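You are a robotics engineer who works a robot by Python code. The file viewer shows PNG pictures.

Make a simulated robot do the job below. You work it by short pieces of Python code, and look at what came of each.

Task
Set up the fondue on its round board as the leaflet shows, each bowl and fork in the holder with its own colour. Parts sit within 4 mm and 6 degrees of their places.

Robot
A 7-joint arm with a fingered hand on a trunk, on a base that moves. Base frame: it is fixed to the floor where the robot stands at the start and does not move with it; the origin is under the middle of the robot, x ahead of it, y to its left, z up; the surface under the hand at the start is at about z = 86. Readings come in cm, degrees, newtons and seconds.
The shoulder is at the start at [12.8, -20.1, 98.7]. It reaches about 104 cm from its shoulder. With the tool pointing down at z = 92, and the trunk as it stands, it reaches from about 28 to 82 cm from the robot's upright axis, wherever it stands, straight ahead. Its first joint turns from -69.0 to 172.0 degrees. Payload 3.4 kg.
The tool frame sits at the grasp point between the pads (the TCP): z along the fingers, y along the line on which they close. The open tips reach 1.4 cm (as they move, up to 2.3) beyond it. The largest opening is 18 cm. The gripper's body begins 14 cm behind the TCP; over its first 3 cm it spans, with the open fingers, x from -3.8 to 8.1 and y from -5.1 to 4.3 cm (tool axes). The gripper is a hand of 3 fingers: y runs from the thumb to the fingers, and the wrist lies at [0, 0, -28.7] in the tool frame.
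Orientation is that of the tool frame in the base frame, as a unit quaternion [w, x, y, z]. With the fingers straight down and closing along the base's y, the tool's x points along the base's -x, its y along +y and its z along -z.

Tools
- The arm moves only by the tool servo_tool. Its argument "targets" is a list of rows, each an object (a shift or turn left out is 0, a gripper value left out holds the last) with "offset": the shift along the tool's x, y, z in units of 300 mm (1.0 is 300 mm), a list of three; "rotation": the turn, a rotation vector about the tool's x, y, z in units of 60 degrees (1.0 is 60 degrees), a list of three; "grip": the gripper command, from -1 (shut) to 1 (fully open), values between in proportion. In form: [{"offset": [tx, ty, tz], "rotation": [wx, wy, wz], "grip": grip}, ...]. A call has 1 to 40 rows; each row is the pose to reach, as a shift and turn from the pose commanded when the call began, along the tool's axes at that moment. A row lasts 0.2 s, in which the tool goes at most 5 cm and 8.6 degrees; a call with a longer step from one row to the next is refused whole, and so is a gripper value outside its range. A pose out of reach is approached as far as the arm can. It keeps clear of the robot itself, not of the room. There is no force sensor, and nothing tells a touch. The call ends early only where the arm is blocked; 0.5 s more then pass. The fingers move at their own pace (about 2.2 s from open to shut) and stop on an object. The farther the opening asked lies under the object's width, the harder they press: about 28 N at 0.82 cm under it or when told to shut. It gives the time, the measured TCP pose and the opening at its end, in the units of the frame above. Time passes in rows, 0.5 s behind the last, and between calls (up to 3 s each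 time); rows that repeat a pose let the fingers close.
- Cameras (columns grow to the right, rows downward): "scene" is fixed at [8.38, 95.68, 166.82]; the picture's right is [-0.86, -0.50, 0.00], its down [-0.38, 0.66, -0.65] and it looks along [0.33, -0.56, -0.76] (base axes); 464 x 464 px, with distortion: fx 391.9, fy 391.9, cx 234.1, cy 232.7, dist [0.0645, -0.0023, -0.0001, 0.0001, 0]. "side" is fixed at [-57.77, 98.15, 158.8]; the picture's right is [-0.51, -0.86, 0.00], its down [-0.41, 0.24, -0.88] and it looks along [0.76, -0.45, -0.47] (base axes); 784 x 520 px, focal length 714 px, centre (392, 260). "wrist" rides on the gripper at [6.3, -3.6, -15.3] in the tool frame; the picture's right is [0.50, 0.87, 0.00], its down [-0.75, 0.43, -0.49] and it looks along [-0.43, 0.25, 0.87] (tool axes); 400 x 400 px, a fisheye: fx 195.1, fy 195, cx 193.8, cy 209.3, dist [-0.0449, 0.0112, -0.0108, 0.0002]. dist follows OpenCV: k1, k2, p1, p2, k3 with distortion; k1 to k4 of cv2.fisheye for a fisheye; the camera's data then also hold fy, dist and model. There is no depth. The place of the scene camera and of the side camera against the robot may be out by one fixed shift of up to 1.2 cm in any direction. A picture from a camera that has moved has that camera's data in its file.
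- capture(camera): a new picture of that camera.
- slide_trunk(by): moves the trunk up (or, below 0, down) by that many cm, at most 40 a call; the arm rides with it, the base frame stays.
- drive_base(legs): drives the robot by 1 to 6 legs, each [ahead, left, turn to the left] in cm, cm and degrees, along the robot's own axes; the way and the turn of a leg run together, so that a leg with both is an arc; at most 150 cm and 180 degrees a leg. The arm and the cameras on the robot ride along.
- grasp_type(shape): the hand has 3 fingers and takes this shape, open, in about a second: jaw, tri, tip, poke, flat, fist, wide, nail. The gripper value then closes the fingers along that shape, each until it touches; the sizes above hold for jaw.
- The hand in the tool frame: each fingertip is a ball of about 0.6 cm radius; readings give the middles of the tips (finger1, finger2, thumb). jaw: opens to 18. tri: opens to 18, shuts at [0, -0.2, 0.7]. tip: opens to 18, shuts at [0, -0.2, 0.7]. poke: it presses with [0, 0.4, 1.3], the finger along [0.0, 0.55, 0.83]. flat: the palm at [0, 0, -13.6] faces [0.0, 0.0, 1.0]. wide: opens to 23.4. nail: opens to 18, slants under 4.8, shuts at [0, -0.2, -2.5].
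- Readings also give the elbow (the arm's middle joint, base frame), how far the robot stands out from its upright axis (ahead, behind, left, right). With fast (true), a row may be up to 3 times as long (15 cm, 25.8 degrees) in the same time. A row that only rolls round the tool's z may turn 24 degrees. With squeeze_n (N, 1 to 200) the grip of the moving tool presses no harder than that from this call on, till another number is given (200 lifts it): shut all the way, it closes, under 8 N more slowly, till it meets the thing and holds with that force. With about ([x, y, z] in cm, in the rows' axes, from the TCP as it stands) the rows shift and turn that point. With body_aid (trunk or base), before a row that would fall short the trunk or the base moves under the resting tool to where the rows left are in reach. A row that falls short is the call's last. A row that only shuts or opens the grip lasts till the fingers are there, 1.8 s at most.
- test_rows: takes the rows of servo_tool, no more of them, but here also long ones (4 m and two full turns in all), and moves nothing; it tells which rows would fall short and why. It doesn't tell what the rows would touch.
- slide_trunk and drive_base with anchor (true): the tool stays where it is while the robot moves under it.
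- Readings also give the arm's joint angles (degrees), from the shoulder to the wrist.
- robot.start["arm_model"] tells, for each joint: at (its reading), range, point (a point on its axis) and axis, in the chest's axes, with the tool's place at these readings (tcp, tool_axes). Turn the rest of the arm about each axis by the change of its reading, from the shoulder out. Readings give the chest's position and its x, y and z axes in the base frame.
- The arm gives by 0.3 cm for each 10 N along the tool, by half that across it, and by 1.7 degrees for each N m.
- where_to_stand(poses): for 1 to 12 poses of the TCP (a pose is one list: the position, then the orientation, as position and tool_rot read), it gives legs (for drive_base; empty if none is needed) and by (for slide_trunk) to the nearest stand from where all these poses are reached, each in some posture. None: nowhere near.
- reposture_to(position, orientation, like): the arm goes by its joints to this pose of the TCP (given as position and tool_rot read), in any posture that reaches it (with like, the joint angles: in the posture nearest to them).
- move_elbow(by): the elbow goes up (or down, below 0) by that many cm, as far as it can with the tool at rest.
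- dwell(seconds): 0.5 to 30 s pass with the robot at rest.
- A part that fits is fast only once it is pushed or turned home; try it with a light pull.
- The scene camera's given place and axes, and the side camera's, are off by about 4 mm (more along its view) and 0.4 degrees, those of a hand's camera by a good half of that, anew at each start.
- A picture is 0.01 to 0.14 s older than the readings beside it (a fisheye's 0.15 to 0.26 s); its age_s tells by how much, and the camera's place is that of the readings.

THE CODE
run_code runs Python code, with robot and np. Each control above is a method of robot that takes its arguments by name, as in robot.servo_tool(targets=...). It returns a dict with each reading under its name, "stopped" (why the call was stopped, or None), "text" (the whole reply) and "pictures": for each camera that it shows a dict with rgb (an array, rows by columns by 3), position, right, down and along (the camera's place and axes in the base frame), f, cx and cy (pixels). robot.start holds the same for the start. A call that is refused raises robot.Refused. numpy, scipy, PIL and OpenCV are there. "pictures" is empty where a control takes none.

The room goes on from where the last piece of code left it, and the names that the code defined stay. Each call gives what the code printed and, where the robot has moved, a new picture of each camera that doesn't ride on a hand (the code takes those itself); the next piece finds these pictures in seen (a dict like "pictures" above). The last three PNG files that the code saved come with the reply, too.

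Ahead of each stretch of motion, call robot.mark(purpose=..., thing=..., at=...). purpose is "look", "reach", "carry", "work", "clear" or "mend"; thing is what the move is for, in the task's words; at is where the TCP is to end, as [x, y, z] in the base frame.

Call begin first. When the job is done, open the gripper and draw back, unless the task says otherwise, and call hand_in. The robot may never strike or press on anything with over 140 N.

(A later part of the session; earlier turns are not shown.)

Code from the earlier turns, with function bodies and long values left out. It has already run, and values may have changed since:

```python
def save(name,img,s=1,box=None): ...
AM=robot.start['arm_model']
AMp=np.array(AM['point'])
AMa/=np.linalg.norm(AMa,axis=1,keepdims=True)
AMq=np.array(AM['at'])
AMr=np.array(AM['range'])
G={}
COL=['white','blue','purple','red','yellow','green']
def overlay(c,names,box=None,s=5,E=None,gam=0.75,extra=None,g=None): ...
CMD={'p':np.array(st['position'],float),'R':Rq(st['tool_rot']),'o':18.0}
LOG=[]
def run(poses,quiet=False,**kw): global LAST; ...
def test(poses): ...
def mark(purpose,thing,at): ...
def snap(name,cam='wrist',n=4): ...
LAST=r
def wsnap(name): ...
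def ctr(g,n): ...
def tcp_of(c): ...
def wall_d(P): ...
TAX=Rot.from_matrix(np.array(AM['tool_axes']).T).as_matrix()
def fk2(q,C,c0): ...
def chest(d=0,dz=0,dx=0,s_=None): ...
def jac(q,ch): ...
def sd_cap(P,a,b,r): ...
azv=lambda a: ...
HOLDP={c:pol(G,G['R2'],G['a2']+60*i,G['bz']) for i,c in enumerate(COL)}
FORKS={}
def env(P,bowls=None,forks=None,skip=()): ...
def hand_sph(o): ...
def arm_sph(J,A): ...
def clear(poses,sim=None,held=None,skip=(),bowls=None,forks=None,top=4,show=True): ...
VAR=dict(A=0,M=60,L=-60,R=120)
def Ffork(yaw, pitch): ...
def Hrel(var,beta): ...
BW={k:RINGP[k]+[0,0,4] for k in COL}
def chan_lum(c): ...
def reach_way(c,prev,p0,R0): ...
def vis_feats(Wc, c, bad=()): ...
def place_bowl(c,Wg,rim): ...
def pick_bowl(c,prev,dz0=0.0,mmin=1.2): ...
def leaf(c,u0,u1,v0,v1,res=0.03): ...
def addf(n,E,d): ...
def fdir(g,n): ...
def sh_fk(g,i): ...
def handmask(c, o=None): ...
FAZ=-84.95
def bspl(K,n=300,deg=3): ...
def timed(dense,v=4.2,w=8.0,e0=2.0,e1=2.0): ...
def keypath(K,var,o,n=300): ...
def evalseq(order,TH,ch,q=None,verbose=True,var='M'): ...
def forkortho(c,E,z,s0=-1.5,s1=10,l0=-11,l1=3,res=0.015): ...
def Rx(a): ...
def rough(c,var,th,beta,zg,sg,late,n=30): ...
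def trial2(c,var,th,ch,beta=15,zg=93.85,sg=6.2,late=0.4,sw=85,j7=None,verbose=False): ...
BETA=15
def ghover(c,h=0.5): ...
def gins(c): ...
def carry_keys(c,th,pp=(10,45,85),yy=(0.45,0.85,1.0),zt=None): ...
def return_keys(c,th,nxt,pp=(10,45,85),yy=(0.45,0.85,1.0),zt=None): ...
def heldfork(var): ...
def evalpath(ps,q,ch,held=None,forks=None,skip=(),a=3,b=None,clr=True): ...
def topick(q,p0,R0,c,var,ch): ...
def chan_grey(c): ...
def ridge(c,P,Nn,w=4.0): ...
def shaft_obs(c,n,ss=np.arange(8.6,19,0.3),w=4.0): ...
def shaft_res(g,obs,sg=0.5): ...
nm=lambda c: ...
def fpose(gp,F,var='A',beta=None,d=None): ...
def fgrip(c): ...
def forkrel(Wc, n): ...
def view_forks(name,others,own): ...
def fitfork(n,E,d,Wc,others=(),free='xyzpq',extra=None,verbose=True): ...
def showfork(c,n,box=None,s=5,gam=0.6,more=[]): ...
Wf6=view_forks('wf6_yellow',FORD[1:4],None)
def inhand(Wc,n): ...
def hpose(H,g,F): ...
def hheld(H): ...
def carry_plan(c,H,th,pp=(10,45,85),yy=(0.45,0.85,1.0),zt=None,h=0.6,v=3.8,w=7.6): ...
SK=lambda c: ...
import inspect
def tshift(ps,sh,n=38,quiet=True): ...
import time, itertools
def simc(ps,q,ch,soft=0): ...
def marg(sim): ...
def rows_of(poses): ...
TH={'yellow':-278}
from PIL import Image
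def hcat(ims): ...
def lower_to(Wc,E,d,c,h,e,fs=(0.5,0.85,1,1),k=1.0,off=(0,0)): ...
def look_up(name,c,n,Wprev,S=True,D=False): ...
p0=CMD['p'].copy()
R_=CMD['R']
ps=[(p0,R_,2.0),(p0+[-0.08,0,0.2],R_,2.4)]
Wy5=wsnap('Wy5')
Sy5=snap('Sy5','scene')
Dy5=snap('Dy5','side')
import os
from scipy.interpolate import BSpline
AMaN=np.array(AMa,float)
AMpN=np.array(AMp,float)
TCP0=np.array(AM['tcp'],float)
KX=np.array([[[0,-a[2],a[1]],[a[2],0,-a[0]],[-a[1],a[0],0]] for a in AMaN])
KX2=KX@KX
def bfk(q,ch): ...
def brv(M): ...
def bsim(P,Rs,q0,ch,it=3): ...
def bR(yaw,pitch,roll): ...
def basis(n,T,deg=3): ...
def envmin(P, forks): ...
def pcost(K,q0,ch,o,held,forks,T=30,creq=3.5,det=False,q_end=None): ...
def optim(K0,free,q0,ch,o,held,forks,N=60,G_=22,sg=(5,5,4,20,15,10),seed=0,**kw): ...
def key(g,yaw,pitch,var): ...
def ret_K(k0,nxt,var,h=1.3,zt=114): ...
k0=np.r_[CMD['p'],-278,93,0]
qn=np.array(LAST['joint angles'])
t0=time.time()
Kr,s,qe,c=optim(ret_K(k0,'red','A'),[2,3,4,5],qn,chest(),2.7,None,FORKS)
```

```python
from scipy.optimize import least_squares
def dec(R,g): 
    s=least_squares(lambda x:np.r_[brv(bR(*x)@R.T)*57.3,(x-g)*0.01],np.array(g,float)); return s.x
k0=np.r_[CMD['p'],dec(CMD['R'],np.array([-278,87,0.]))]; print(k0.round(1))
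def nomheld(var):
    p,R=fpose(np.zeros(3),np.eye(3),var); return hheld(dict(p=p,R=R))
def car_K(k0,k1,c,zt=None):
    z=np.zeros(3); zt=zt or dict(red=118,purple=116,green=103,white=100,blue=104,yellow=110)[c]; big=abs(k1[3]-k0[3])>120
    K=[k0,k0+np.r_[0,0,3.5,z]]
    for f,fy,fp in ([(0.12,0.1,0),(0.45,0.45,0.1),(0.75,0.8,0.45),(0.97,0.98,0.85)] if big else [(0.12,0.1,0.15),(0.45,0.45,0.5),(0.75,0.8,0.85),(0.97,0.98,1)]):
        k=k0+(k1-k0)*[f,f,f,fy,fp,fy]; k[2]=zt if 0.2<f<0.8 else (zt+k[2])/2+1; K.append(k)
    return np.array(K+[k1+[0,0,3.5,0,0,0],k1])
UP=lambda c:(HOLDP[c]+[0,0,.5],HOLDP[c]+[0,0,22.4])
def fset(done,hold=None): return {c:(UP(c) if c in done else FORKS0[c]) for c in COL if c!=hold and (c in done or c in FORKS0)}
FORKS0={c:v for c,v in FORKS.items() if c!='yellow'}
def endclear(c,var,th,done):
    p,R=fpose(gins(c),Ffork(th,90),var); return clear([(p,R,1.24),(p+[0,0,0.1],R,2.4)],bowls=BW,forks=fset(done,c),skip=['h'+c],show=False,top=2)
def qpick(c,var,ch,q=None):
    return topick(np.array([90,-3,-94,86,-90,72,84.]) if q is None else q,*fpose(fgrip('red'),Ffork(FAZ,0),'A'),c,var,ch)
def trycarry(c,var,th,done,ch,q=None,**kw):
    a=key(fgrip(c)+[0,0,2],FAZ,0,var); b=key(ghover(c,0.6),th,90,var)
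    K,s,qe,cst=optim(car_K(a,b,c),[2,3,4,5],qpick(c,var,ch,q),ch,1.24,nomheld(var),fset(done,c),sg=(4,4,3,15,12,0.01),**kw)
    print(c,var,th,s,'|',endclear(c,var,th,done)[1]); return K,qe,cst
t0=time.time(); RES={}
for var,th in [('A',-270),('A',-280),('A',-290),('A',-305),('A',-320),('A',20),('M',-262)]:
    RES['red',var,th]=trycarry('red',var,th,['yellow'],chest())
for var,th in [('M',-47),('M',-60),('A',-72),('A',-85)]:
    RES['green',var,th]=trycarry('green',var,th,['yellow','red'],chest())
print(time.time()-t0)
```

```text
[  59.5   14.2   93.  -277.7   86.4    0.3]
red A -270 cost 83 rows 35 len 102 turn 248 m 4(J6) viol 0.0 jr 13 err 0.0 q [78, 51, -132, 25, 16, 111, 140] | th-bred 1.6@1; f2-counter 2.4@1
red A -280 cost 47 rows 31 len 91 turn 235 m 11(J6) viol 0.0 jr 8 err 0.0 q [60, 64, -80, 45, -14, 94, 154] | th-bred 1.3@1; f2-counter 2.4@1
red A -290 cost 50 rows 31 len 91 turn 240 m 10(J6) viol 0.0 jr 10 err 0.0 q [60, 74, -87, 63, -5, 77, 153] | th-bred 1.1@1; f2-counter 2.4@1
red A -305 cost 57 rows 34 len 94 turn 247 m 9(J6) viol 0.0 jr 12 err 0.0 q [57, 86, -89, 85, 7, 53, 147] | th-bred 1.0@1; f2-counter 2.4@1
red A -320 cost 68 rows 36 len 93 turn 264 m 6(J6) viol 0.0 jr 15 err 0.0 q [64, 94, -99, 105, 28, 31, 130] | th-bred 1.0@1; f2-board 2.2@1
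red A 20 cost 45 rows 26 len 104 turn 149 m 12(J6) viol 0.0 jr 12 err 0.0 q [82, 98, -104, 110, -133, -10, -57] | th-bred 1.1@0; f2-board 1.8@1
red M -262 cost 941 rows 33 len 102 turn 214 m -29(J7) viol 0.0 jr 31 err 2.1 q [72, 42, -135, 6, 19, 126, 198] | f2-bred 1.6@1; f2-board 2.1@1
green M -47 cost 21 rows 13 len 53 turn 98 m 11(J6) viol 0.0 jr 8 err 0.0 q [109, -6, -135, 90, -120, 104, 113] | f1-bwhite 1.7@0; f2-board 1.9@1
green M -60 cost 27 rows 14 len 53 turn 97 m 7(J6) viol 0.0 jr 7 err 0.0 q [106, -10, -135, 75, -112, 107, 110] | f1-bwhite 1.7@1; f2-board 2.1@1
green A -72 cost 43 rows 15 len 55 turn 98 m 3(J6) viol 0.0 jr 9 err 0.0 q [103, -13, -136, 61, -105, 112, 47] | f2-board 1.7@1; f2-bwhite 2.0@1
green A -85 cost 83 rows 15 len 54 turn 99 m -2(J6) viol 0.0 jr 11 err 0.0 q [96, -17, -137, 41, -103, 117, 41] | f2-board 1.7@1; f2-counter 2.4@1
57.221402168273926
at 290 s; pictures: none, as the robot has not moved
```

```python
t0=time.time()
for var,th in [('A',-35),('A',-10),('A',20),('M',40),('M',60),('A',-295),('A',-320)]:
    RES['purple',var,th]=trycarry('purple',var,th,['yellow','red','green'],chest())
for var,th in [('A',-30),('A',-50),('A',-70),('M',-20),('M',-45)]:
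    RES['white',var,th]=trycarry('white',var,th,['yellow','red','green','purple'],chest())
for var,th in [('A',-60),('A',-80),('A',-95),('M',70)]:
    RES['blue',var,th]=trycarry('blue',var,th,['yellow','red','green','purple'],chest())
print(time.time()-t0)
```

```text
purple A -35 cost 526 rows 21 len 73 turn 126 m -21(J4) viol 0.0 jr 12 err 0.0 q [110, 15, -160, 148, -145, 120, 90] | th-bpurple 1.1@0; f2-board 1.9@1
purple A -10 cost 278 rows 29 len 92 turn 217 m -17(J4) viol 0.0 jr 20 err 0.0 q [47, 98, -113, 144, -58, -72, -144] | th-bpurple 1.0@1; f2-board 2.4@1
purple A 20 cost 111 rows 24 len 90 turn 172 m 1(J4) viol 0.0 jr 14 err 0.0 q [126, 145, -142, 126, -62, 25, -162] | th-bpurple 1.3@1; f2-counter 2.4@1
purple M 40 cost 51 rows 26 len 93 turn 197 m 8(J4) viol 0.0 jr 13 err 0.0 q [107, 123, -139, 120, -13, 33, -147] | f2-bpurple 1.7@1; f2-board 2.1@1
purple M 60 cost 41 rows 26 len 88 turn 193 m 15(J6) viol 0.0 jr 14 err 0.0 q [97, 107, -131, 105, -6, 55, -153] | f2-bpurple 2.1@1; f2-board 2.4@1
purple A -295 cost 45 rows 30 len 81 turn 229 m 11(J7) viol 0.0 jr 10 err 0.0 q [88, 101, -124, 99, -3, 61, 144] | f2-board 1.9@1; th-bpurple 2.1@1
purple A -320 cost 54 rows 33 len 82 turn 252 m 8(J4) viol 0.0 jr 12 err 0.0 q [103, 120, -137, 120, -6, 32, 148] | th-bpurple 1.8@1; f2-board 2.4@1
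white A -30 cost 52 rows 14 len 44 turn 107 m 5(J6) viol 0.0 jr 8 err 0.0 q [114, -17, -135, 122, -115, 110, 80] | f2-board 1.7@1; f2-counter 2.4@1
white A -50 cost 52 rows 15 len 56 turn 104 m 4(J6) viol 0.0 jr 7 err 0.0 q [113, -18, -134, 104, -100, 110, 76] | f2-board 1.9@1; th-bwhite 2.2@1
white A -70 cost 74 rows 17 len 63 turn 116 m 2(J6) viol 0.0 jr 12 err 0.0 q [110, -19, -137, 86, -87, 113, 72] | th-bwhite 1.9@1; f2-board 2.3@1
white M -20 cost 82 rows 15 len 42 turn 117 m -0(J4) viol 0.0 jr 9 err 0.0 q [115, -17, -137, 128, -123, 109, 141] | f1-bblue 2.2@1; f2-counter 2.4@1
white M -45 cost 49 rows 15 len 53 turn 103 m 4(J6) viol 0.0 jr 7 err 0.0 q [113, -18, -134, 107, -104, 110, 135] | f2-counter 2.4@1; f2-bwhite 2.4@0
blue A -60 cost 58 rows 17 len 61 turn 118 m 5(J4) viol 0.0 jr 8 err 0.0 q [112, -13, -140, 122, -90, 109, 98] | th-bblue 1.0@1; f2-counter 2.4@1
blue A -80 cost 52 rows 18 len 64 turn 125 m 4(J6) viol 0.0 jr 8 err 0.0 q [111, -8, -140, 108, -79, 110, 93] | th-bblue 1.0@1; f2-board 2.2@1
blue A -95 cost 66 rows 19 len 65 turn 137 m 2(J6) viol 0.0 jr 8 err 0.0 q [110, -5, -141, 98, -72, 113, 91] | th-bblue 1.1@0; f2-board 1.9@1
blue M 70 cost 62 rows 30 len 75 turn 228 m 4(J4) viol 0.0 jr 14 err 0.0 q [88, 104, -129, 124, -8, 42, -158] | f1-bpurple 1.7@0; f2-board 1.9@1
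84.73300647735596
at 290 s; pictures: none, as the robot has not moved
```

```python
t0=time.time()
for d,dx in [(0,-10),(5,-16)]:
    print('stand',d,dx); ch=chest(d,0,dx)
    for c,var,th,done in [('purple','A',-35,[]),('purple','A',-15,[]),('purple','A',-295,[]),('blue','A',-60,['purple']),('white','A',-35,['purple','blue'])]:
        trycarry(c,var,th,['yellow','red','green']+done,ch,G_=16)
    trycarry('green','M',-47,['yellow','red'],ch,G_=16)
print(time.time()-t0)
```

```text
stand 0 -10
purple A -35 cost 231 rows 23 len 90 turn 116 m -11(J4) viol 0.0 jr 10 err 0.0 q [115, 36, -148, 138, -158, 110, 57] | th-bpurple 1.1@0; f2-board 1.9@1
purple A -15 cost 191 rows 28 len 88 turn 213 m -12(J4) viol 0.0 jr 17 err 0.0 q [49, 84, -99, 138, -38, -76, -154] | th-bpurple 1.0@1; f2-board 2.3@1
purple A -295 cost 45 rows 30 len 81 turn 231 m 12(J7) viol 0.0 jr 12 err 0.0 q [73, 87, -108, 87, 3, 61, 146] | f2-board 1.9@1; th-bpurple 2.1@1
blue A -60 cost 49 rows 17 len 57 turn 109 m 3(J6) viol 0.0 jr 5 err 0.0 q [112, -4, -139, 111, -102, 111, 80] | th-bblue 1.0@1; f2-counter 2.4@1
white A -35 cost 22 rows 14 len 42 turn 103 m 9(J6) viol 0.0 jr 9 err 0.0 q [113, -8, -134, 107, -122, 106, 63] | f2-board 1.8@1; f2-counter 2.4@1
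green M -47 cost 20 rows 14 len 53 turn 98 m 12(J3) viol 0.0 jr 7 err 0.0 q [105, -6, -135, 71, -125, 95, 100] | f1-bwhite 1.7@0; f2-board 1.9@1
stand 5 -16
purple A -35 cost 168 rows 22 len 87 turn 114 m -4(J5) viol 0.0 jr 12 err 0.0 q [116, 51, -144, 130, -168, 97, 40] | th-bpurple 1.1@0; f2-board 1.9@1
purple A -15 cost 465 rows 23 len 94 turn 137 m -24(J5) viol 0.0 jr 13 err 0.0 q [86, 85, -107, 135, -188, 65, 11] | th-bpurple 1.0@1; f2-board 2.3@1
purple A -295 cost 45 rows 30 len 81 turn 233 m 11(J6) viol 0.0 jr 13 err 0.0 q [66, 76, -95, 65, 1, 72, 151] | f2-board 1.9@1; th-bpurple 2.1@1
blue A -60 cost 42 rows 17 len 53 turn 110 m 5(J6) viol 0.0 jr 8 err 0.0 q [112, 6, -139, 108, -114, 110, 69] | th-bblue 1.0@1; f2-counter 2.4@1
white A -35 cost 20 rows 14 len 42 turn 103 m 12(J3) viol 0.0 jr 9 err 0.0 q [111, 3, -135, 105, -133, 102, 54] | f2-board 1.8@1; f2-counter 2.4@1
green M -47 cost 20 rows 13 len 53 turn 98 m 12(J3) viol 0.0 jr 7 err 0.0 q [102, -2, -135, 62, -130, 87, 93] | f1-bwhite 1.7@0; f2-board 1.9@1
53.90639781951904
at 290 s; pictures: none, as the robot has not moved
```

```python
def K2ps(K,o0,o1,v=4.0,w=7.8,e0=2.0,e1=3.0,ee=(0,0,0),n=300):
    B=basis(len(K),n)@K; Rs=bR(B[:,3],B[:,4],B[:,5]); u=np.linspace(0,1,n); f=np.clip((u-0.6)/0.3,0,1)
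    O=o0+(o1-o0)*np.clip((u-0.3)/0.3,0,1)
    return timed([(B[i,:3]-np.array(ee)*f[i],Rs[i],O[i]) for i in range(n)],v,w,e0,e1)
def report(ps,q,held=None,forks=None,skip=(),a=0,b=None,top=6):
    sim=simc(ps,q,chest()); m,j,Q=marg(sim); print('rows',len(ps),'margin %.0f J%d'%(m,j),'step',np.abs(np.diff(Q,axis=0)).max().round(),'q',Q[-1].round())
    clear(ps[a:b],sim[a:b],held=held,bowls=BW,forks=forks,skip=skip,top=top); return Q
best=None
for seed in range(3):
    K,s,qe,c=optim(ret_K(k0,'red','A'),[2,3,4,5],qn,chest(),2.7,None,FORKS,seed=seed,G_=30,sg=(4,4,3,15,12,6)); print(s)
    if best is None or c<best[0]: best=(c,K)
Kr=best[1]; print(Kr.round())
ps=K2ps(Kr,2.4,2.7,ee=(0.08,-0.1,0.03))
Q=report(ps,qn,forks=FORKS,a=3,b=-4); print(test(ps))
for p in ps[:8]: print(p[0].round(1),end=''); clear([p],bowls=BW,forks=FORKS,top=3)
```

```text
cost 49 rows 29 len 95 turn 217 m 12(J6) viol 0.4 jr 9 err 0.0 q [93, -3, -97, 86, -88, 69, 83]
cost 50 rows 28 len 93 turn 217 m 12(J6) viol 0.5 jr 8 err 0.0 q [93, -3, -96, 86, -88, 69, 83]
cost 50 rows 29 len 94 turn 217 m 12(J4) viol 0.4 jr 9 err 0.0 q [93, -3, -97, 86, -88, 69, 83]
[[  60.   14.   93. -278.   86.    0.]
 [  59.   11.   94. -278.   86.    0.]
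 [  63.    2.  105. -284.   62.  -16.]
 [  51.   13.  113. -251.   41.  -24.]
 [  42.   36.  113. -206.   28.  -21.]
 [  34.   58.  102. -141.   12.  -14.]
 [  30.   70.   94.  -85.    0.    0.]
 [  30.   70.   90.  -85.    0.    0.]]
rows 32 margin 10 J4 step 7.0 q [ 93.  -3. -97.  86. -88.  69.  84.]
   clear: f2-fyellow 3.5@6; f1-fyellow 3.6@4; th-guard 3.8@7; f2-guard 4.4@8; th-pot 4.7@6; f1-guard 4.9@7
True
[59.5 13.3 93.4]   clear: f1-fyellow 0.1@0; th-fyellow 0.3@0; f2-fyellow 0.5@0
[59.7 11.  95.2]   clear: f1-fyellow 1.6@0; th-fyellow 1.8@0; f2-byellow 2.7@0
[60.   8.6 98.1]   clear: f1-fyellow 3.8@0; th-fyellow 4.0@0; f2-byellow 5.3@0
[ 60.2   7.1 100.9]   clear: f1-fyellow 5.1@0; th-fyellow 5.7@0; f2-fyellow 6.9@0
[ 59.8   6.4 103.5]   clear: f1-fyellow 5.6@0; th-fyellow 6.6@0; f2-fyellow 7.7@0
[ 58.9   6.5 105.7]   clear: f1-fyellow 5.2@0; th-fyellow 6.9@0; f2-fyellow 7.4@0
[ 57.6   7.4 107.6]   clear: f1-fyellow 4.3@0; f2-fyellow 6.4@0; th-fyellow 6.7@0
[ 56.    9.  109.1]   clear: f1-fyellow 3.6@0; f2-fyellow 5.1@0; th-guard 5.7@0
at 290 s; pictures: scene, side
```

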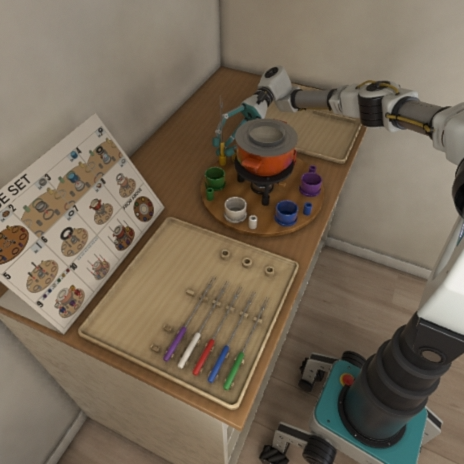

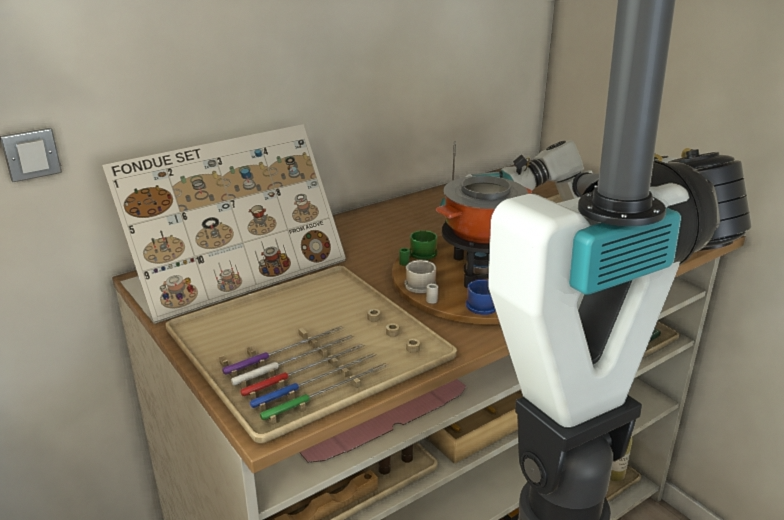

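```python
ps=K2ps(Kr,2.4,2.7,ee=(0.08,-0.1,0.03),e0=3.0,e1=4.0); ps=ps+[ps[-1]]
mark('reach','red fork',fpose(fgrip('red'),Ffork(FAZ,0),'A')[0])
r=run(ps)
Wr0=view_forks('Wr0',['purple','white','blue','green'],'red'); print(tcp_of(Wr0)[0].round(2),CMD['p'].round(2)); forkrel(Wr0,'Fred')
save('/tmp/a.png',hcat([overlay(Wr0,[f'fk_F{k}:h' for k in ('purple','white','red','blue','green')],box=[90,90,300,300],s=5,gam=0.7)]))
```

```text
t 298.1 stop None pos [29.8, 69.64, 89.75] err [-0.01 -0.17 -0.19] rot err [ 0.05 -0.1   0.09] open 2.61
   q [92.3, -2.3, -96.6, 86.8, -88.7, 68.6, 83.5] elbow [32.7, 27.29, 121.29] chest [-7.0, 42.34, 122.4] tips [[1.81, 1.06, 0.7], [-1.67, 1.02, 0.61], [0.03, -1.94, 0.69]]
Wr0t0 0.04±0.02; Wr0t1 0.00±0.03; Wr0t2 0.03±0.01; Wr0r0 -0.08±0.08; Wr0r1 -0.07±0.07; Wr0r2 -0.01±0.06
med px [0.51]
[29.85 69.52 89.77] [29.81 69.81 89.94]
  s 4.09 lateral(right of fork) 0.51 deep -1.10 beta 14.8 yaw 0.1
at 298 s; pictures: scene, side, a.png
```

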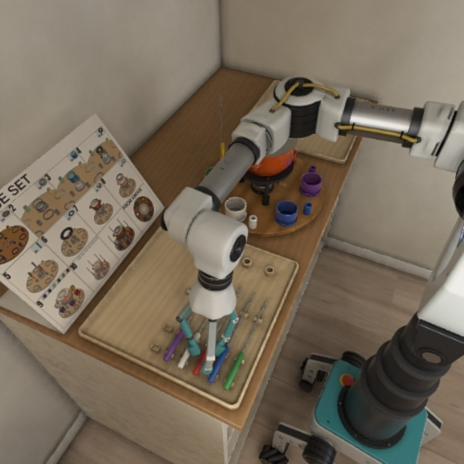

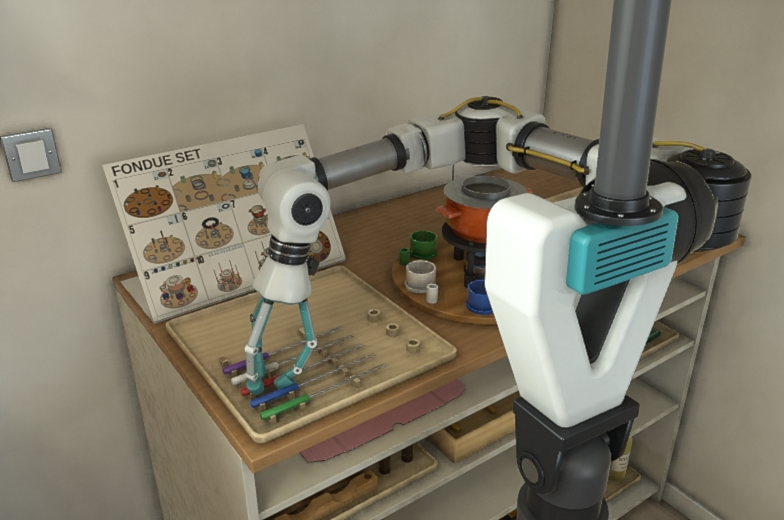

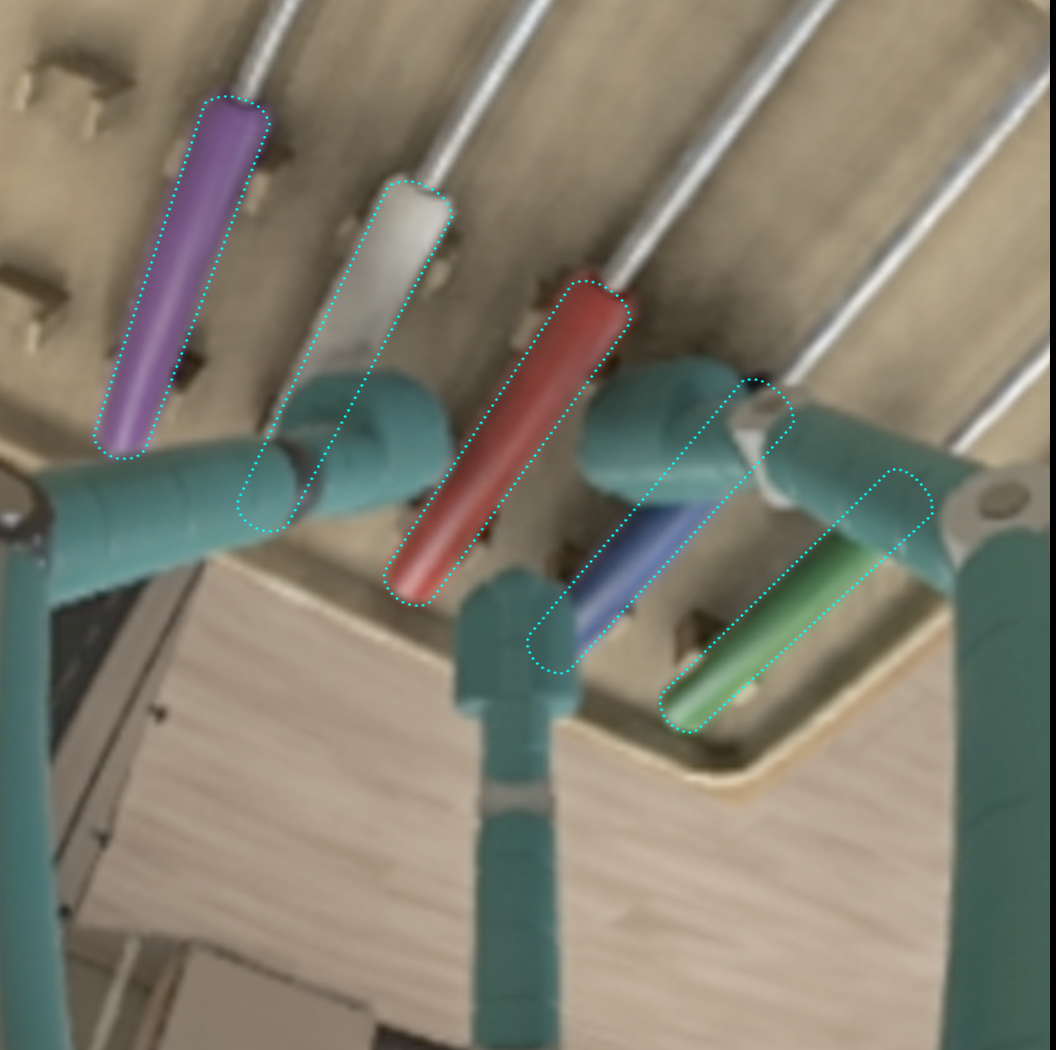

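```python
def pick_down(c,var,e,o=2.7):
    p1,R1=fpose(fgrip(c),Ffork(FAZ,0),var); p1=p1-np.array(e); p0=CMD['p'].copy()
    return [(p0+(p1-p0)*[min(1,f*1.5),min(1,f*1.5),f],R1,o) for f in (0.5,0.85,1.0)]
ps=pick_down('red','A',(0.08,-0.2,-0.03))
r=run(ps)
Wr1=view_forks('Wr1',['purple','white','blue','green'],'red'); print(tcp_of(Wr1)[0].round(2),CMD['p'].round(2)); forkrel(Wr1,'Fred')
save('/tmp/a.png',hcat([overlay(Wr1,[f'fk_F{k}:h' for k in ('purple','white','red','blue','green')],box=[90,90,300,300],s=5,gam=0.7)]))
```

```text
t 299.1 stop None pos [29.72, 69.78, 88.69] err [-0.09 -0.13 -0.01] rot err [-0.03 -0.03  0.1 ] open 2.61
   q [91.4, -2.6, -97.2, 86.2, -89.4, 67.9, 83.4] elbow [32.57, 27.16, 121.06] chest [-7.0, 42.34, 122.4] tips [[1.81, 1.06, 0.7], [-1.67, 1.02, 0.61], [0.03, -1.94, 0.69]]
Wr1t0 0.11±0.02; Wr1t1 -0.02±0.04; Wr1t2 0.14±0.01; Wr1r0 -0.00±0.07; Wr1r1 -0.14±0.07; Wr1r2 0.02±0.06
med px [0.43]
[29.83 69.71 88.79] [29.81 69.91 88.7 ]
  s 3.90 lateral(right of fork) 0.51 deep -0.12 beta 14.9 yaw 0.1
at 299 s; pictures: scene, side, a.png
```

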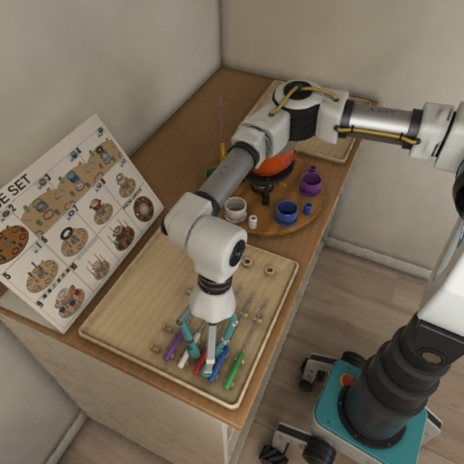

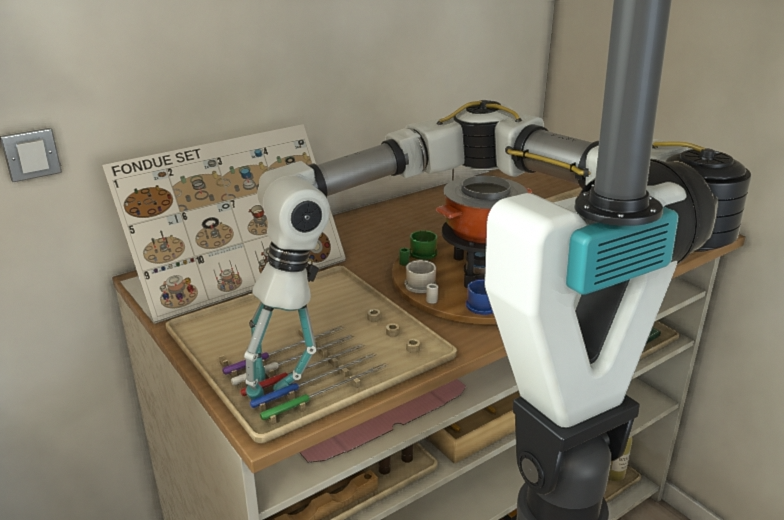

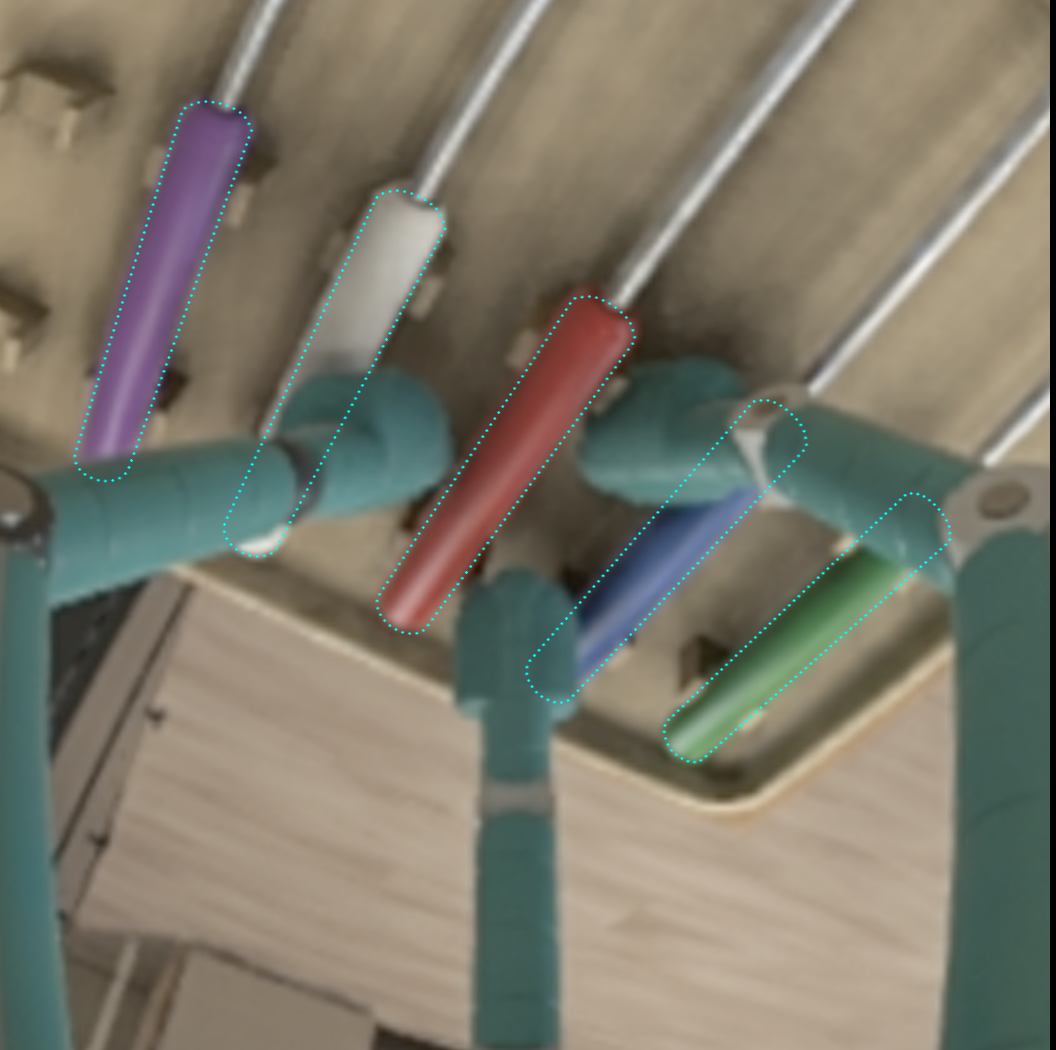

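```python
def grip_lift(c,corr):
    p0=CMD['p']+np.array(corr); R_=CMD['R']
    r=run([(p0,R_,2.2),(p0,R_,0.0)],squeeze_n=6)
    assert 0.9<r['opening']<1.6
    mark('carry',c+' fork',p0+[0,0,2])
    return run([(p0+[0,0,h],R_,0.0) for h in (0.4,1.2,1.8,2.0)])
r=grip_lift('red',(0.07,0,-0.06))
def look_held(name,c,others):
    Wc=view_forks(name,others,None); n='H'+c
    t,R=tcp_of(Wc); E0=ctr(G,'F'+c)+[0,0,t[2]-fpose(fgrip(c),Ffork(FAZ,0),'A')[0][2]]
    Sc=snap('S'+name,'scene'); Dc=snap('D'+name,'side')
    E,d=fitfork(n,E0,fdir(G,'F'+c),Wc,[Sc,Dc],extra=lambda g:(ctr(g,n)-E0)/0.3); print(E.round(2),d.round(3)); forkrel(Wc,n)
    save('/tmp/a.png',hcat([showfork(Wc,n,box=[130,30,350,250],s=4),showfork(Sc,n,s=7),showfork(Dc,n,s=5)]))
    return Wc
Wr2=look_held('Wr2','red',['purple','white','blue','green'])
```

```text
t 300.4 stop None pos [29.87, 69.89, 88.46] err [-0.01 -0.02 -0.18] rot err [ 0.05 -0.1   0.09] open 1.72
   q [91.3, -2.6, -97.3, 86.3, -89.6, 67.8, 83.4] elbow [32.81, 26.9, 120.85] chest [-7.0, 42.34, 122.4] tips [[0.62, 0.61, 0.5], [-0.78, 0.6, 0.54], [-0.05, -1.34, 0.75]]
Traceback (most recent call last):
  File "code184", line 7, in <module>
    r=grip_lift('red',(0.07,0,-0.06))
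  File "code184", line 4, in grip_lift
    assert 0.9<r['opening']<1.6
           ^^^^^^^^^^^^^^^^^^^^
AssertionError
at 300 s; pictures: scene, side
```

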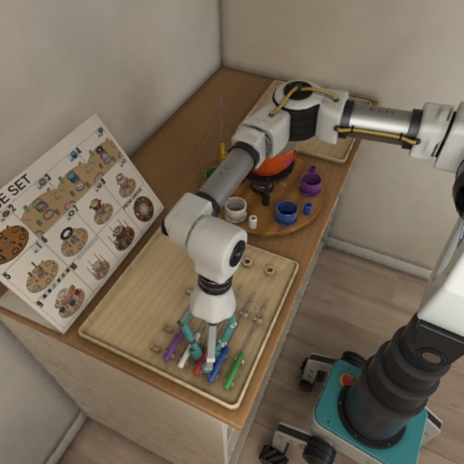

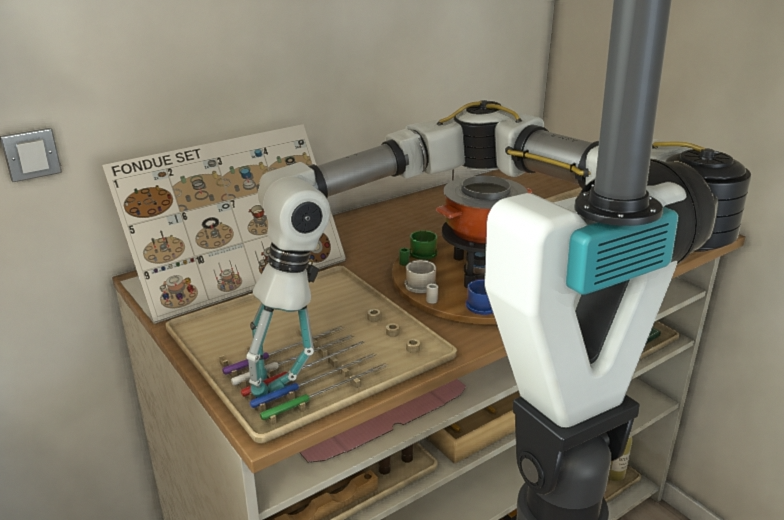

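```python
for l in LOG[-22:]: print(l['time_s'],l['opening'],l['fingertips'])
Wr2=look_held('Wr2','red',['purple','white','blue','green']); print(Wr2['st']['opening'],Wr2['st']['fingertips'])
```

```text
246.2 7.69 [[3.9, 2.19, 0.68], [-3.98, 2.13, 0.76], [-0.04, -4.45, 0.69]]
247.8 5.39 [[2.89, 1.64, 0.61], [-2.83, 1.64, 0.72], [-0.01, -3.32, 0.69]]
253.2 5.34 [[2.89, 1.64, 0.61], [-2.65, 1.64, 0.61], [-0.02, -3.17, 0.65]]
254.7 5.36 [[2.89, 1.64, 0.61], [-2.65, 1.64, 0.61], [0.07, -3.18, 0.62]]
257.3 7.68 [[3.81, 2.19, 0.68], [-3.76, 2.22, 0.74], [0.02, -4.53, 0.66]]
259.1 7.68 [[3.81, 2.19, 0.68], [-3.76, 2.22, 0.74], [0.02, -4.53, 0.66]]
260.2 7.68 [[3.81, 2.19, 0.68], [-3.76, 2.22, 0.74], [0.02, -4.53, 0.66]]
265.8 2.15 [[1.6, 0.89, 0.68], [-1.56, 0.82, 0.65], [-0.01, -1.79, 0.82]]
267.7 0.0 [[0.63, 0.31, 0.79], [-0.63, 0.33, 0.83], [0.03, -0.55, 0.8]]
270.0 2.03 [[1.51, 0.76, 0.79], [-1.46, 0.94, 0.73], [-0.02, -1.71, 0.7]]
272.5 2.5 [[1.71, 1.07, 0.72], [-1.68, 1.09, 0.83], [-0.02, -1.94, 0.85]]
274.0 2.5 [[1.71, 1.07, 0.72], [-1.68, 1.09, 0.83], [-0.02, -1.94, 0.85]]
275.4 1.28 [[0.69, 0.55, 0.63], [-0.69, 0.62, 0.53], [0.03, -1.41, 0.8]]
276.9 1.16 [[0.66, 0.49, 0.72], [-0.63, 0.53, 0.66], [0.03, -1.41, 0.8]]
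285.3 1.24 [[0.67, 0.43, 0.65], [-0.66, 0.51, 0.63], [0.03, -1.53, 0.72]]
286.4 1.24 [[0.67, 0.43, 0.65], [-0.66, 0.51, 0.63], [0.03, -1.53, 0.72]]
287.5 1.24 [[0.67, 0.43, 0.65], [-0.66, 0.51, 0.63], [0.03, -1.53, 0.72]]
288.7 1.24 [[0.7, 0.59, 0.69], [-0.66, 0.51, 0.63], [0.03, -1.53, 0.72]]
290.2 2.43 [[1.62, 0.93, 0.7], [-1.54, 0.9, 0.66], [-0.03, -1.96, 0.67]]
298.1 2.61 [[1.81, 1.06, 0.7], [-1.67, 1.02, 0.61], [0.03, -1.94, 0.69]]
299.1 2.61 [[1.81, 1.06, 0.7], [-1.67, 1.02, 0.61], [0.03, -1.94, 0.69]]
300.4 1.72 [[0.62, 0.61, 0.5], [-0.78, 0.6, 0.54], [-0.05, -1.34, 0.75]]
Traceback (most recent call last):
  File "code185", line 2, in <module>
    Wr2=look_held('Wr2','red',['purple','white','blue','green']); print(Wr2['st']['opening'],Wr2['st']['fingertips'])
        ^^^^^^^^^
NameError: name 'look_held' is not defined
at 300 s; pictures: none, as the robot has not moved
```

```python
def look_held(name,c,others,var='A'):
    Wc=view_forks(name,others,None); n='H'+c
    t,R=tcp_of(Wc); E0=ctr(G,'F'+c)+[0,0,t[2]-fpose(fgrip(c),Ffork(FAZ,0),var)[0][2]]
    Sc=snap('S'+name,'scene'); Dc=snap('D'+name,'side')
    E,d=fitfork(n,E0,fdir(G,'F'+c),Wc,[Sc,Dc],extra=lambda g:(ctr(g,n)-E0)/0.3); print(E.round(2),d.round(3),'lying',ctr(G,'F'+c).round(2),fdir(G,'F'+c).round(3)); forkrel(Wc,n)
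    save('/tmp/a.png',hcat([showfork(Wc,n,box=[130,30,350,250],s=4),showfork(Sc,n,s=7),showfork(Dc,n,s=5)]))
    return Wc
Wr2=look_held('Wr2','red',['purple','white','blue','green']); print(Wr2['st']['opening'],Wr2['st']['fingertips'])
save('/tmp/b.png',hcat([overlay(Wf6,[],box=[150,140,250,240],s=8,gam=0.6),overlay(Wr2,[],box=[150,140,250,240],s=8,gam=0.6)]))
```

```text
Wr2t0 0.05±0.02; Wr2t1 0.02±0.04; Wr2t2 -0.06±0.01; Wr2r0 -0.13±0.08; Wr2r1 -0.11±0.07; Wr2r2 0.04±0.06
med px [0.55]
Hredx 29.94±0.02; Hredy 73.77±0.04; Hredz 87.85±0.04; Hredp 0.12±0.01; Hredq 0.43±0.03
med px [0.71, 0.57, 0.41]
[29.94 73.77 87.85] [ 0.076 -0.996  0.043] lying [29.98 73.83 87.95] [ 0.088 -0.996  0.   ]
  s 3.83 lateral(right of fork) 0.37 deep 0.28 beta 17.2 yaw 0.8
1.72 [[0.62, 0.61, 0.5], [-0.78, 0.6, 0.54], [-0.05, -1.34, 0.75]]
at 300 s; pictures: b.png
```

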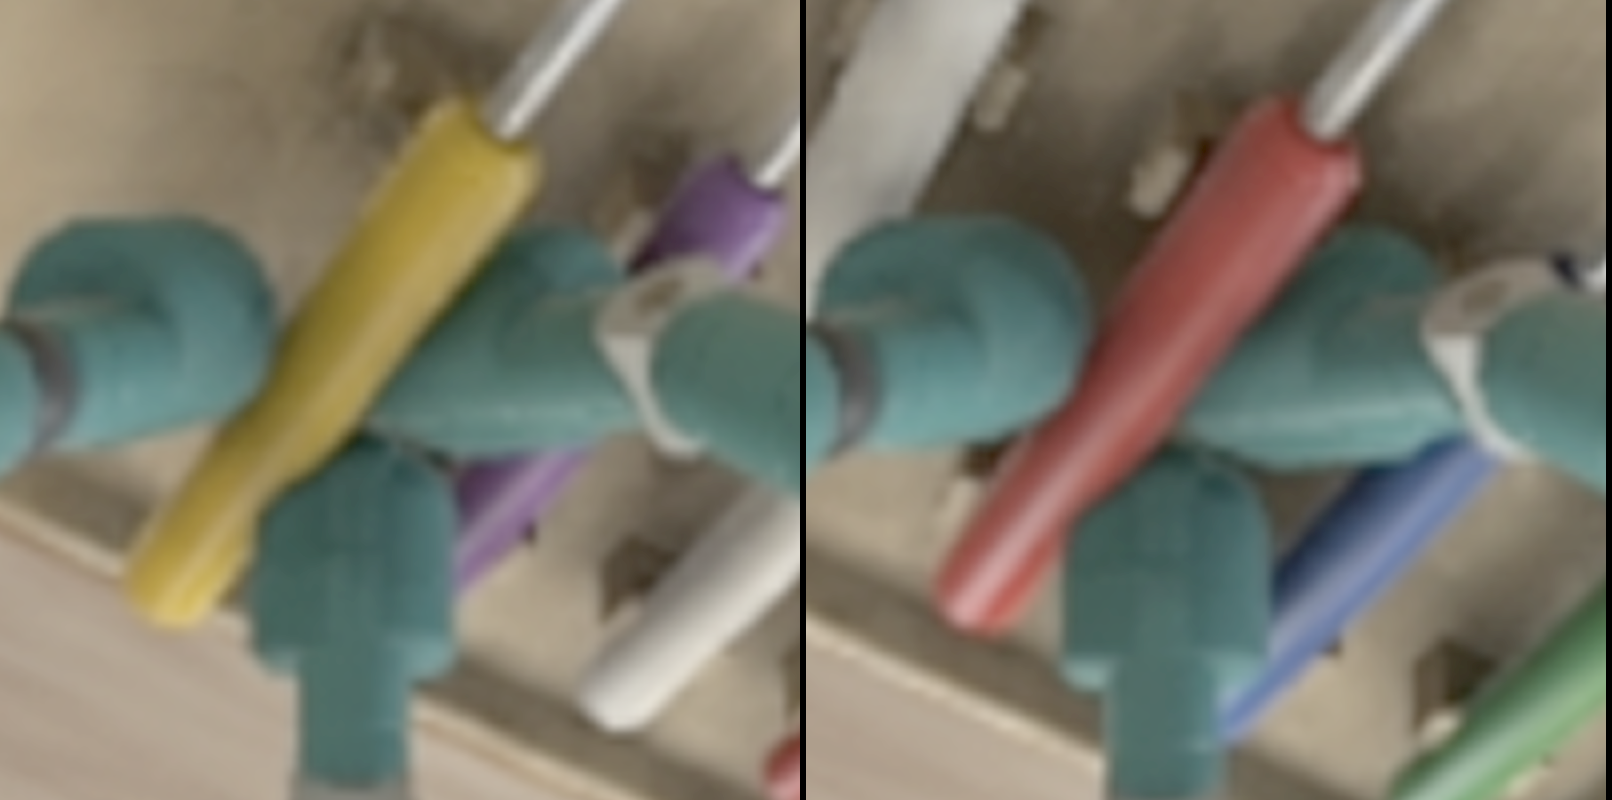

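```python
p0=CMD['p'].copy(); R_=CMD['R']
mark('carry','red fork',ghover('red'))
r=run([(p0+[0,0,h],R_,0.0) for h in (0.4,1.2,1.8,2.0,2.0)])
Wr3=look_held('Wr3','red',['purple','white','blue','green'])
```

```text
t 301.6 stop None pos [29.8, 69.83, 90.6] err [-0.08 -0.08 -0.04] rot err [ 0.05 -0.1   0.09] open 1.7
   q [93.4, -2.7, -96.6, 86.6, -87.5, 68.6, 83.6] elbow [32.79, 27.46, 122.69] chest [-7.01, 42.35, 122.43] tips [[0.87, 0.55, 0.49], [-0.85, 0.57, 0.51], [0.0, -1.5, 0.72]]
Wr3t0 -0.00±0.02; Wr3t1 -0.04±0.04; Wr3t2 -0.17±0.01; Wr3r0 -0.12±0.08; Wr3r1 -0.09±0.07; Wr3r2 0.02±0.07
med px [0.66]
Hredx 29.94±0.02; Hredy 73.77±0.03; Hredz 89.82±0.04; Hredp -0.04±0.02; Hredq 0.44±0.04
med px [0.39, 0.42, 0.12]
[29.94 73.77 89.82] [ 0.092 -0.995  0.044] lying [29.98 73.83 87.95] [ 0.088 -0.996  0.   ]
  s 3.78 lateral(right of fork) 0.49 deep 0.32 beta 17.3 yaw -0.1
at 302 s; pictures: scene, side
```

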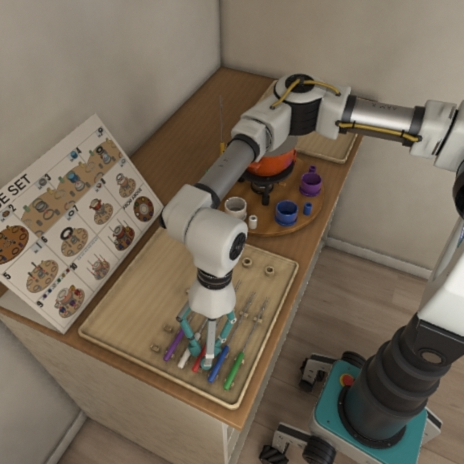

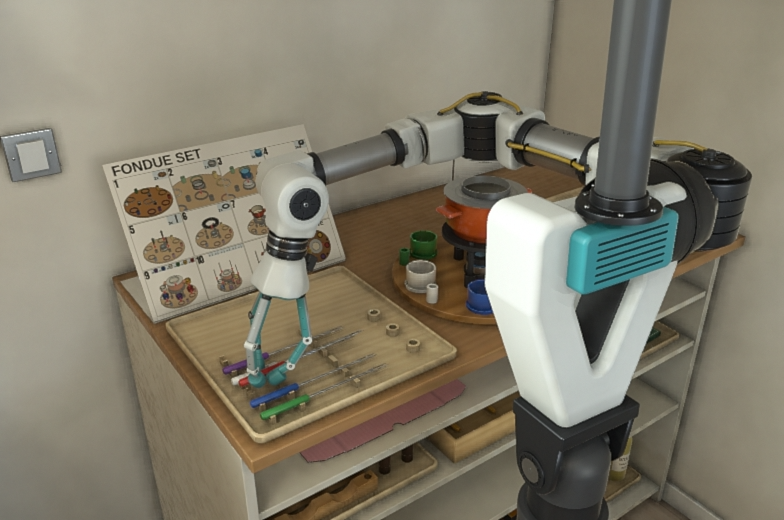

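```python
def plan_carry(c,H,th,var,done,ee,h=0.6,seeds=3,K0=None):
    q=np.array(LAST['joint angles']); a=np.r_[CMD['p'],dec(CMD['R'],np.array([FAZ,0,VAR[var]],float))]
    p1,R1=hpose(H,ghover(c,h),Ffork(th,90)); b=np.r_[p1,dec(R1,np.array([th,88,VAR[var]],float))]; best=None; fk=fset(done,c)
    for seed in range(seeds):
        K=car_K(a,b,c)
        if K0 is not None: K[2:6]=K0[2:6]
        K,s,qe,cst=optim(K,[2,3,4,5],q,chest(),1.24,hheld(H),fk,sg=(4,4,3,15,12,6),seed=seed,G_=30); print(s)
        if best is None or cst<best[0]: best=(cst,K)
    K=best[1]; print(K.round()); ps=K2ps(K,0.0,0.0,v=3.8,w=7.6,e0=2.0,e1=4.5,ee=ee); ps=ps+[ps[-1]]
    report([(p,R,1.24) for p,R,o in ps],q,held=hheld(H),forks=fk,a=2,b=-5); print('test',test(ps))
    return K,ps
H=inhand(Wr3,'Hred'); TH['red']=-284
Kc,ps=plan_carry('red',H,TH['red'],'A',['yellow'],(0.0,-0.17,0.12))
```

```text
cost 43 rows 29 len 89 turn 219 m 12(J6) viol 0.0 jr 8 err 0.0 q [68, 69, -96, 53, -6, 85, 152]
cost 44 rows 29 len 89 turn 221 m 11(J6) viol 0.0 jr 8 err 0.0 q [70, 69, -99, 54, -5, 85, 151]
cost 43 rows 29 len 89 turn 219 m 12(J6) viol 0.0 jr 8 err 0.0 q [68, 69, -96, 53, -6, 85, 152]
[[  30.   70.   91.  -85.    0.    0.]
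 [  30.   70.   94.  -85.    0.    0.]
 [  35.   56.  103. -134.   12.   -6.]
 [  42.   36.  113. -197.   21.  -13.]
 [  49.   14.  114. -250.   34.  -24.]
 [  52.    2.  107. -271.   67.  -19.]
 [  49.    2.   99. -284.   88.    0.]
 [  49.    2.   95. -284.   88.    0.]]
rows 34 margin 12 J6 step 7.0 q [ 68.  69. -96.  54.  -6.  85. 152.]
   clear: th-handle 3.7@23; held-guard 3.7@17; held-handle 4.1@26; th-guard 4.3@20; held-pot 4.4@19; f1-handle 4.6@24
test True
at 302 s; pictures: scene, side
```

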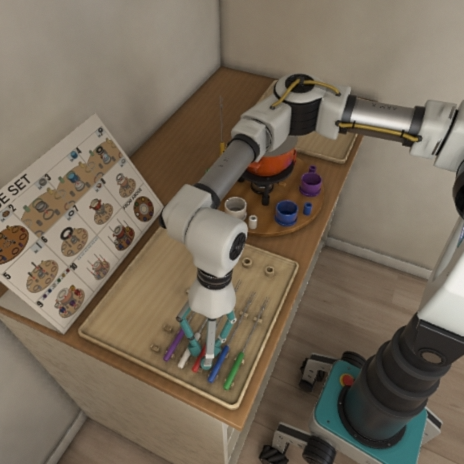

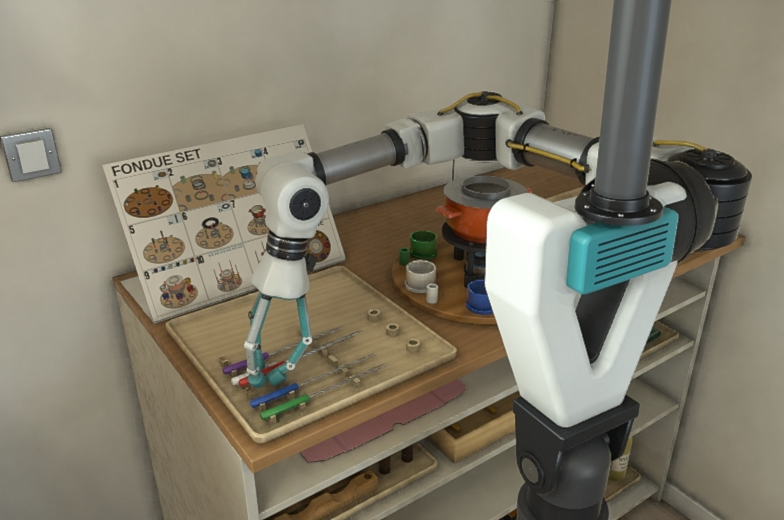

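```python
mark('carry','red fork',ps[-1][0])
r=run(ps)
Wr4,Sr4,Dr4,E0,d0=look_up('r4','red','Hred',Wr3); print(vis_feats(Wr4,None),(E0-HOLDP['red']).round(2))
addf('Ur',E0,d0)
Image.fromarray(Wr4['rgb']).resize((1000,1000),Image.LANCZOS).save('/tmp/w.png')
save('/tmp/a.png',hcat([showfork(Wr4,'Ur',box=[130,30,330,260],s=4,more=['h_red','hi_red']),showfork(Sr4,'Ur',s=7,more=['h_red']),showfork(Dr4,'Ur',s=5)]))
save('/tmp/b.png',hcat([overlay(Wr4,[],box=[140,190,200,250],s=12,gam=0.55),overlay(Wr4,['fk_Ur:h','h_red','hi_red'],box=[140,190,200,250],s=12,gam=0.55)]))
```

```text
t 309.2 stop None pos [49.07, 2.37, 95.14] err [-0.04 -0.12  0.  ] rot err [-0.21 -0.03 -0.03] open 1.57
   q [68.5, 69.7, -95.7, 55.7, -6.8, 83.4, 152.3] elbow [9.1, -12.66, 115.18] chest [-6.97, 41.64, 122.11] tips [[0.82, 0.44, 0.63], [-0.82, 0.56, 0.55], [0.0, -1.5, 0.72]]
Wr4 6 rms 0.34 [0.11, -0.0, -0.1, 0.0, -0.05, 0.07] tcp [49.12  2.34 95.17] cmd [49.11  2.49 95.14]
  carry [48.75  2.83 91.16] [-0.     0.002  1.   ]
['hblue', 'hiblue', 'hpurple', 'hipurple', 'hred', 'hired'] [0.02 0.02 3.57]
at 309 s; pictures: scene, side, w.png, a.png, b.png
```

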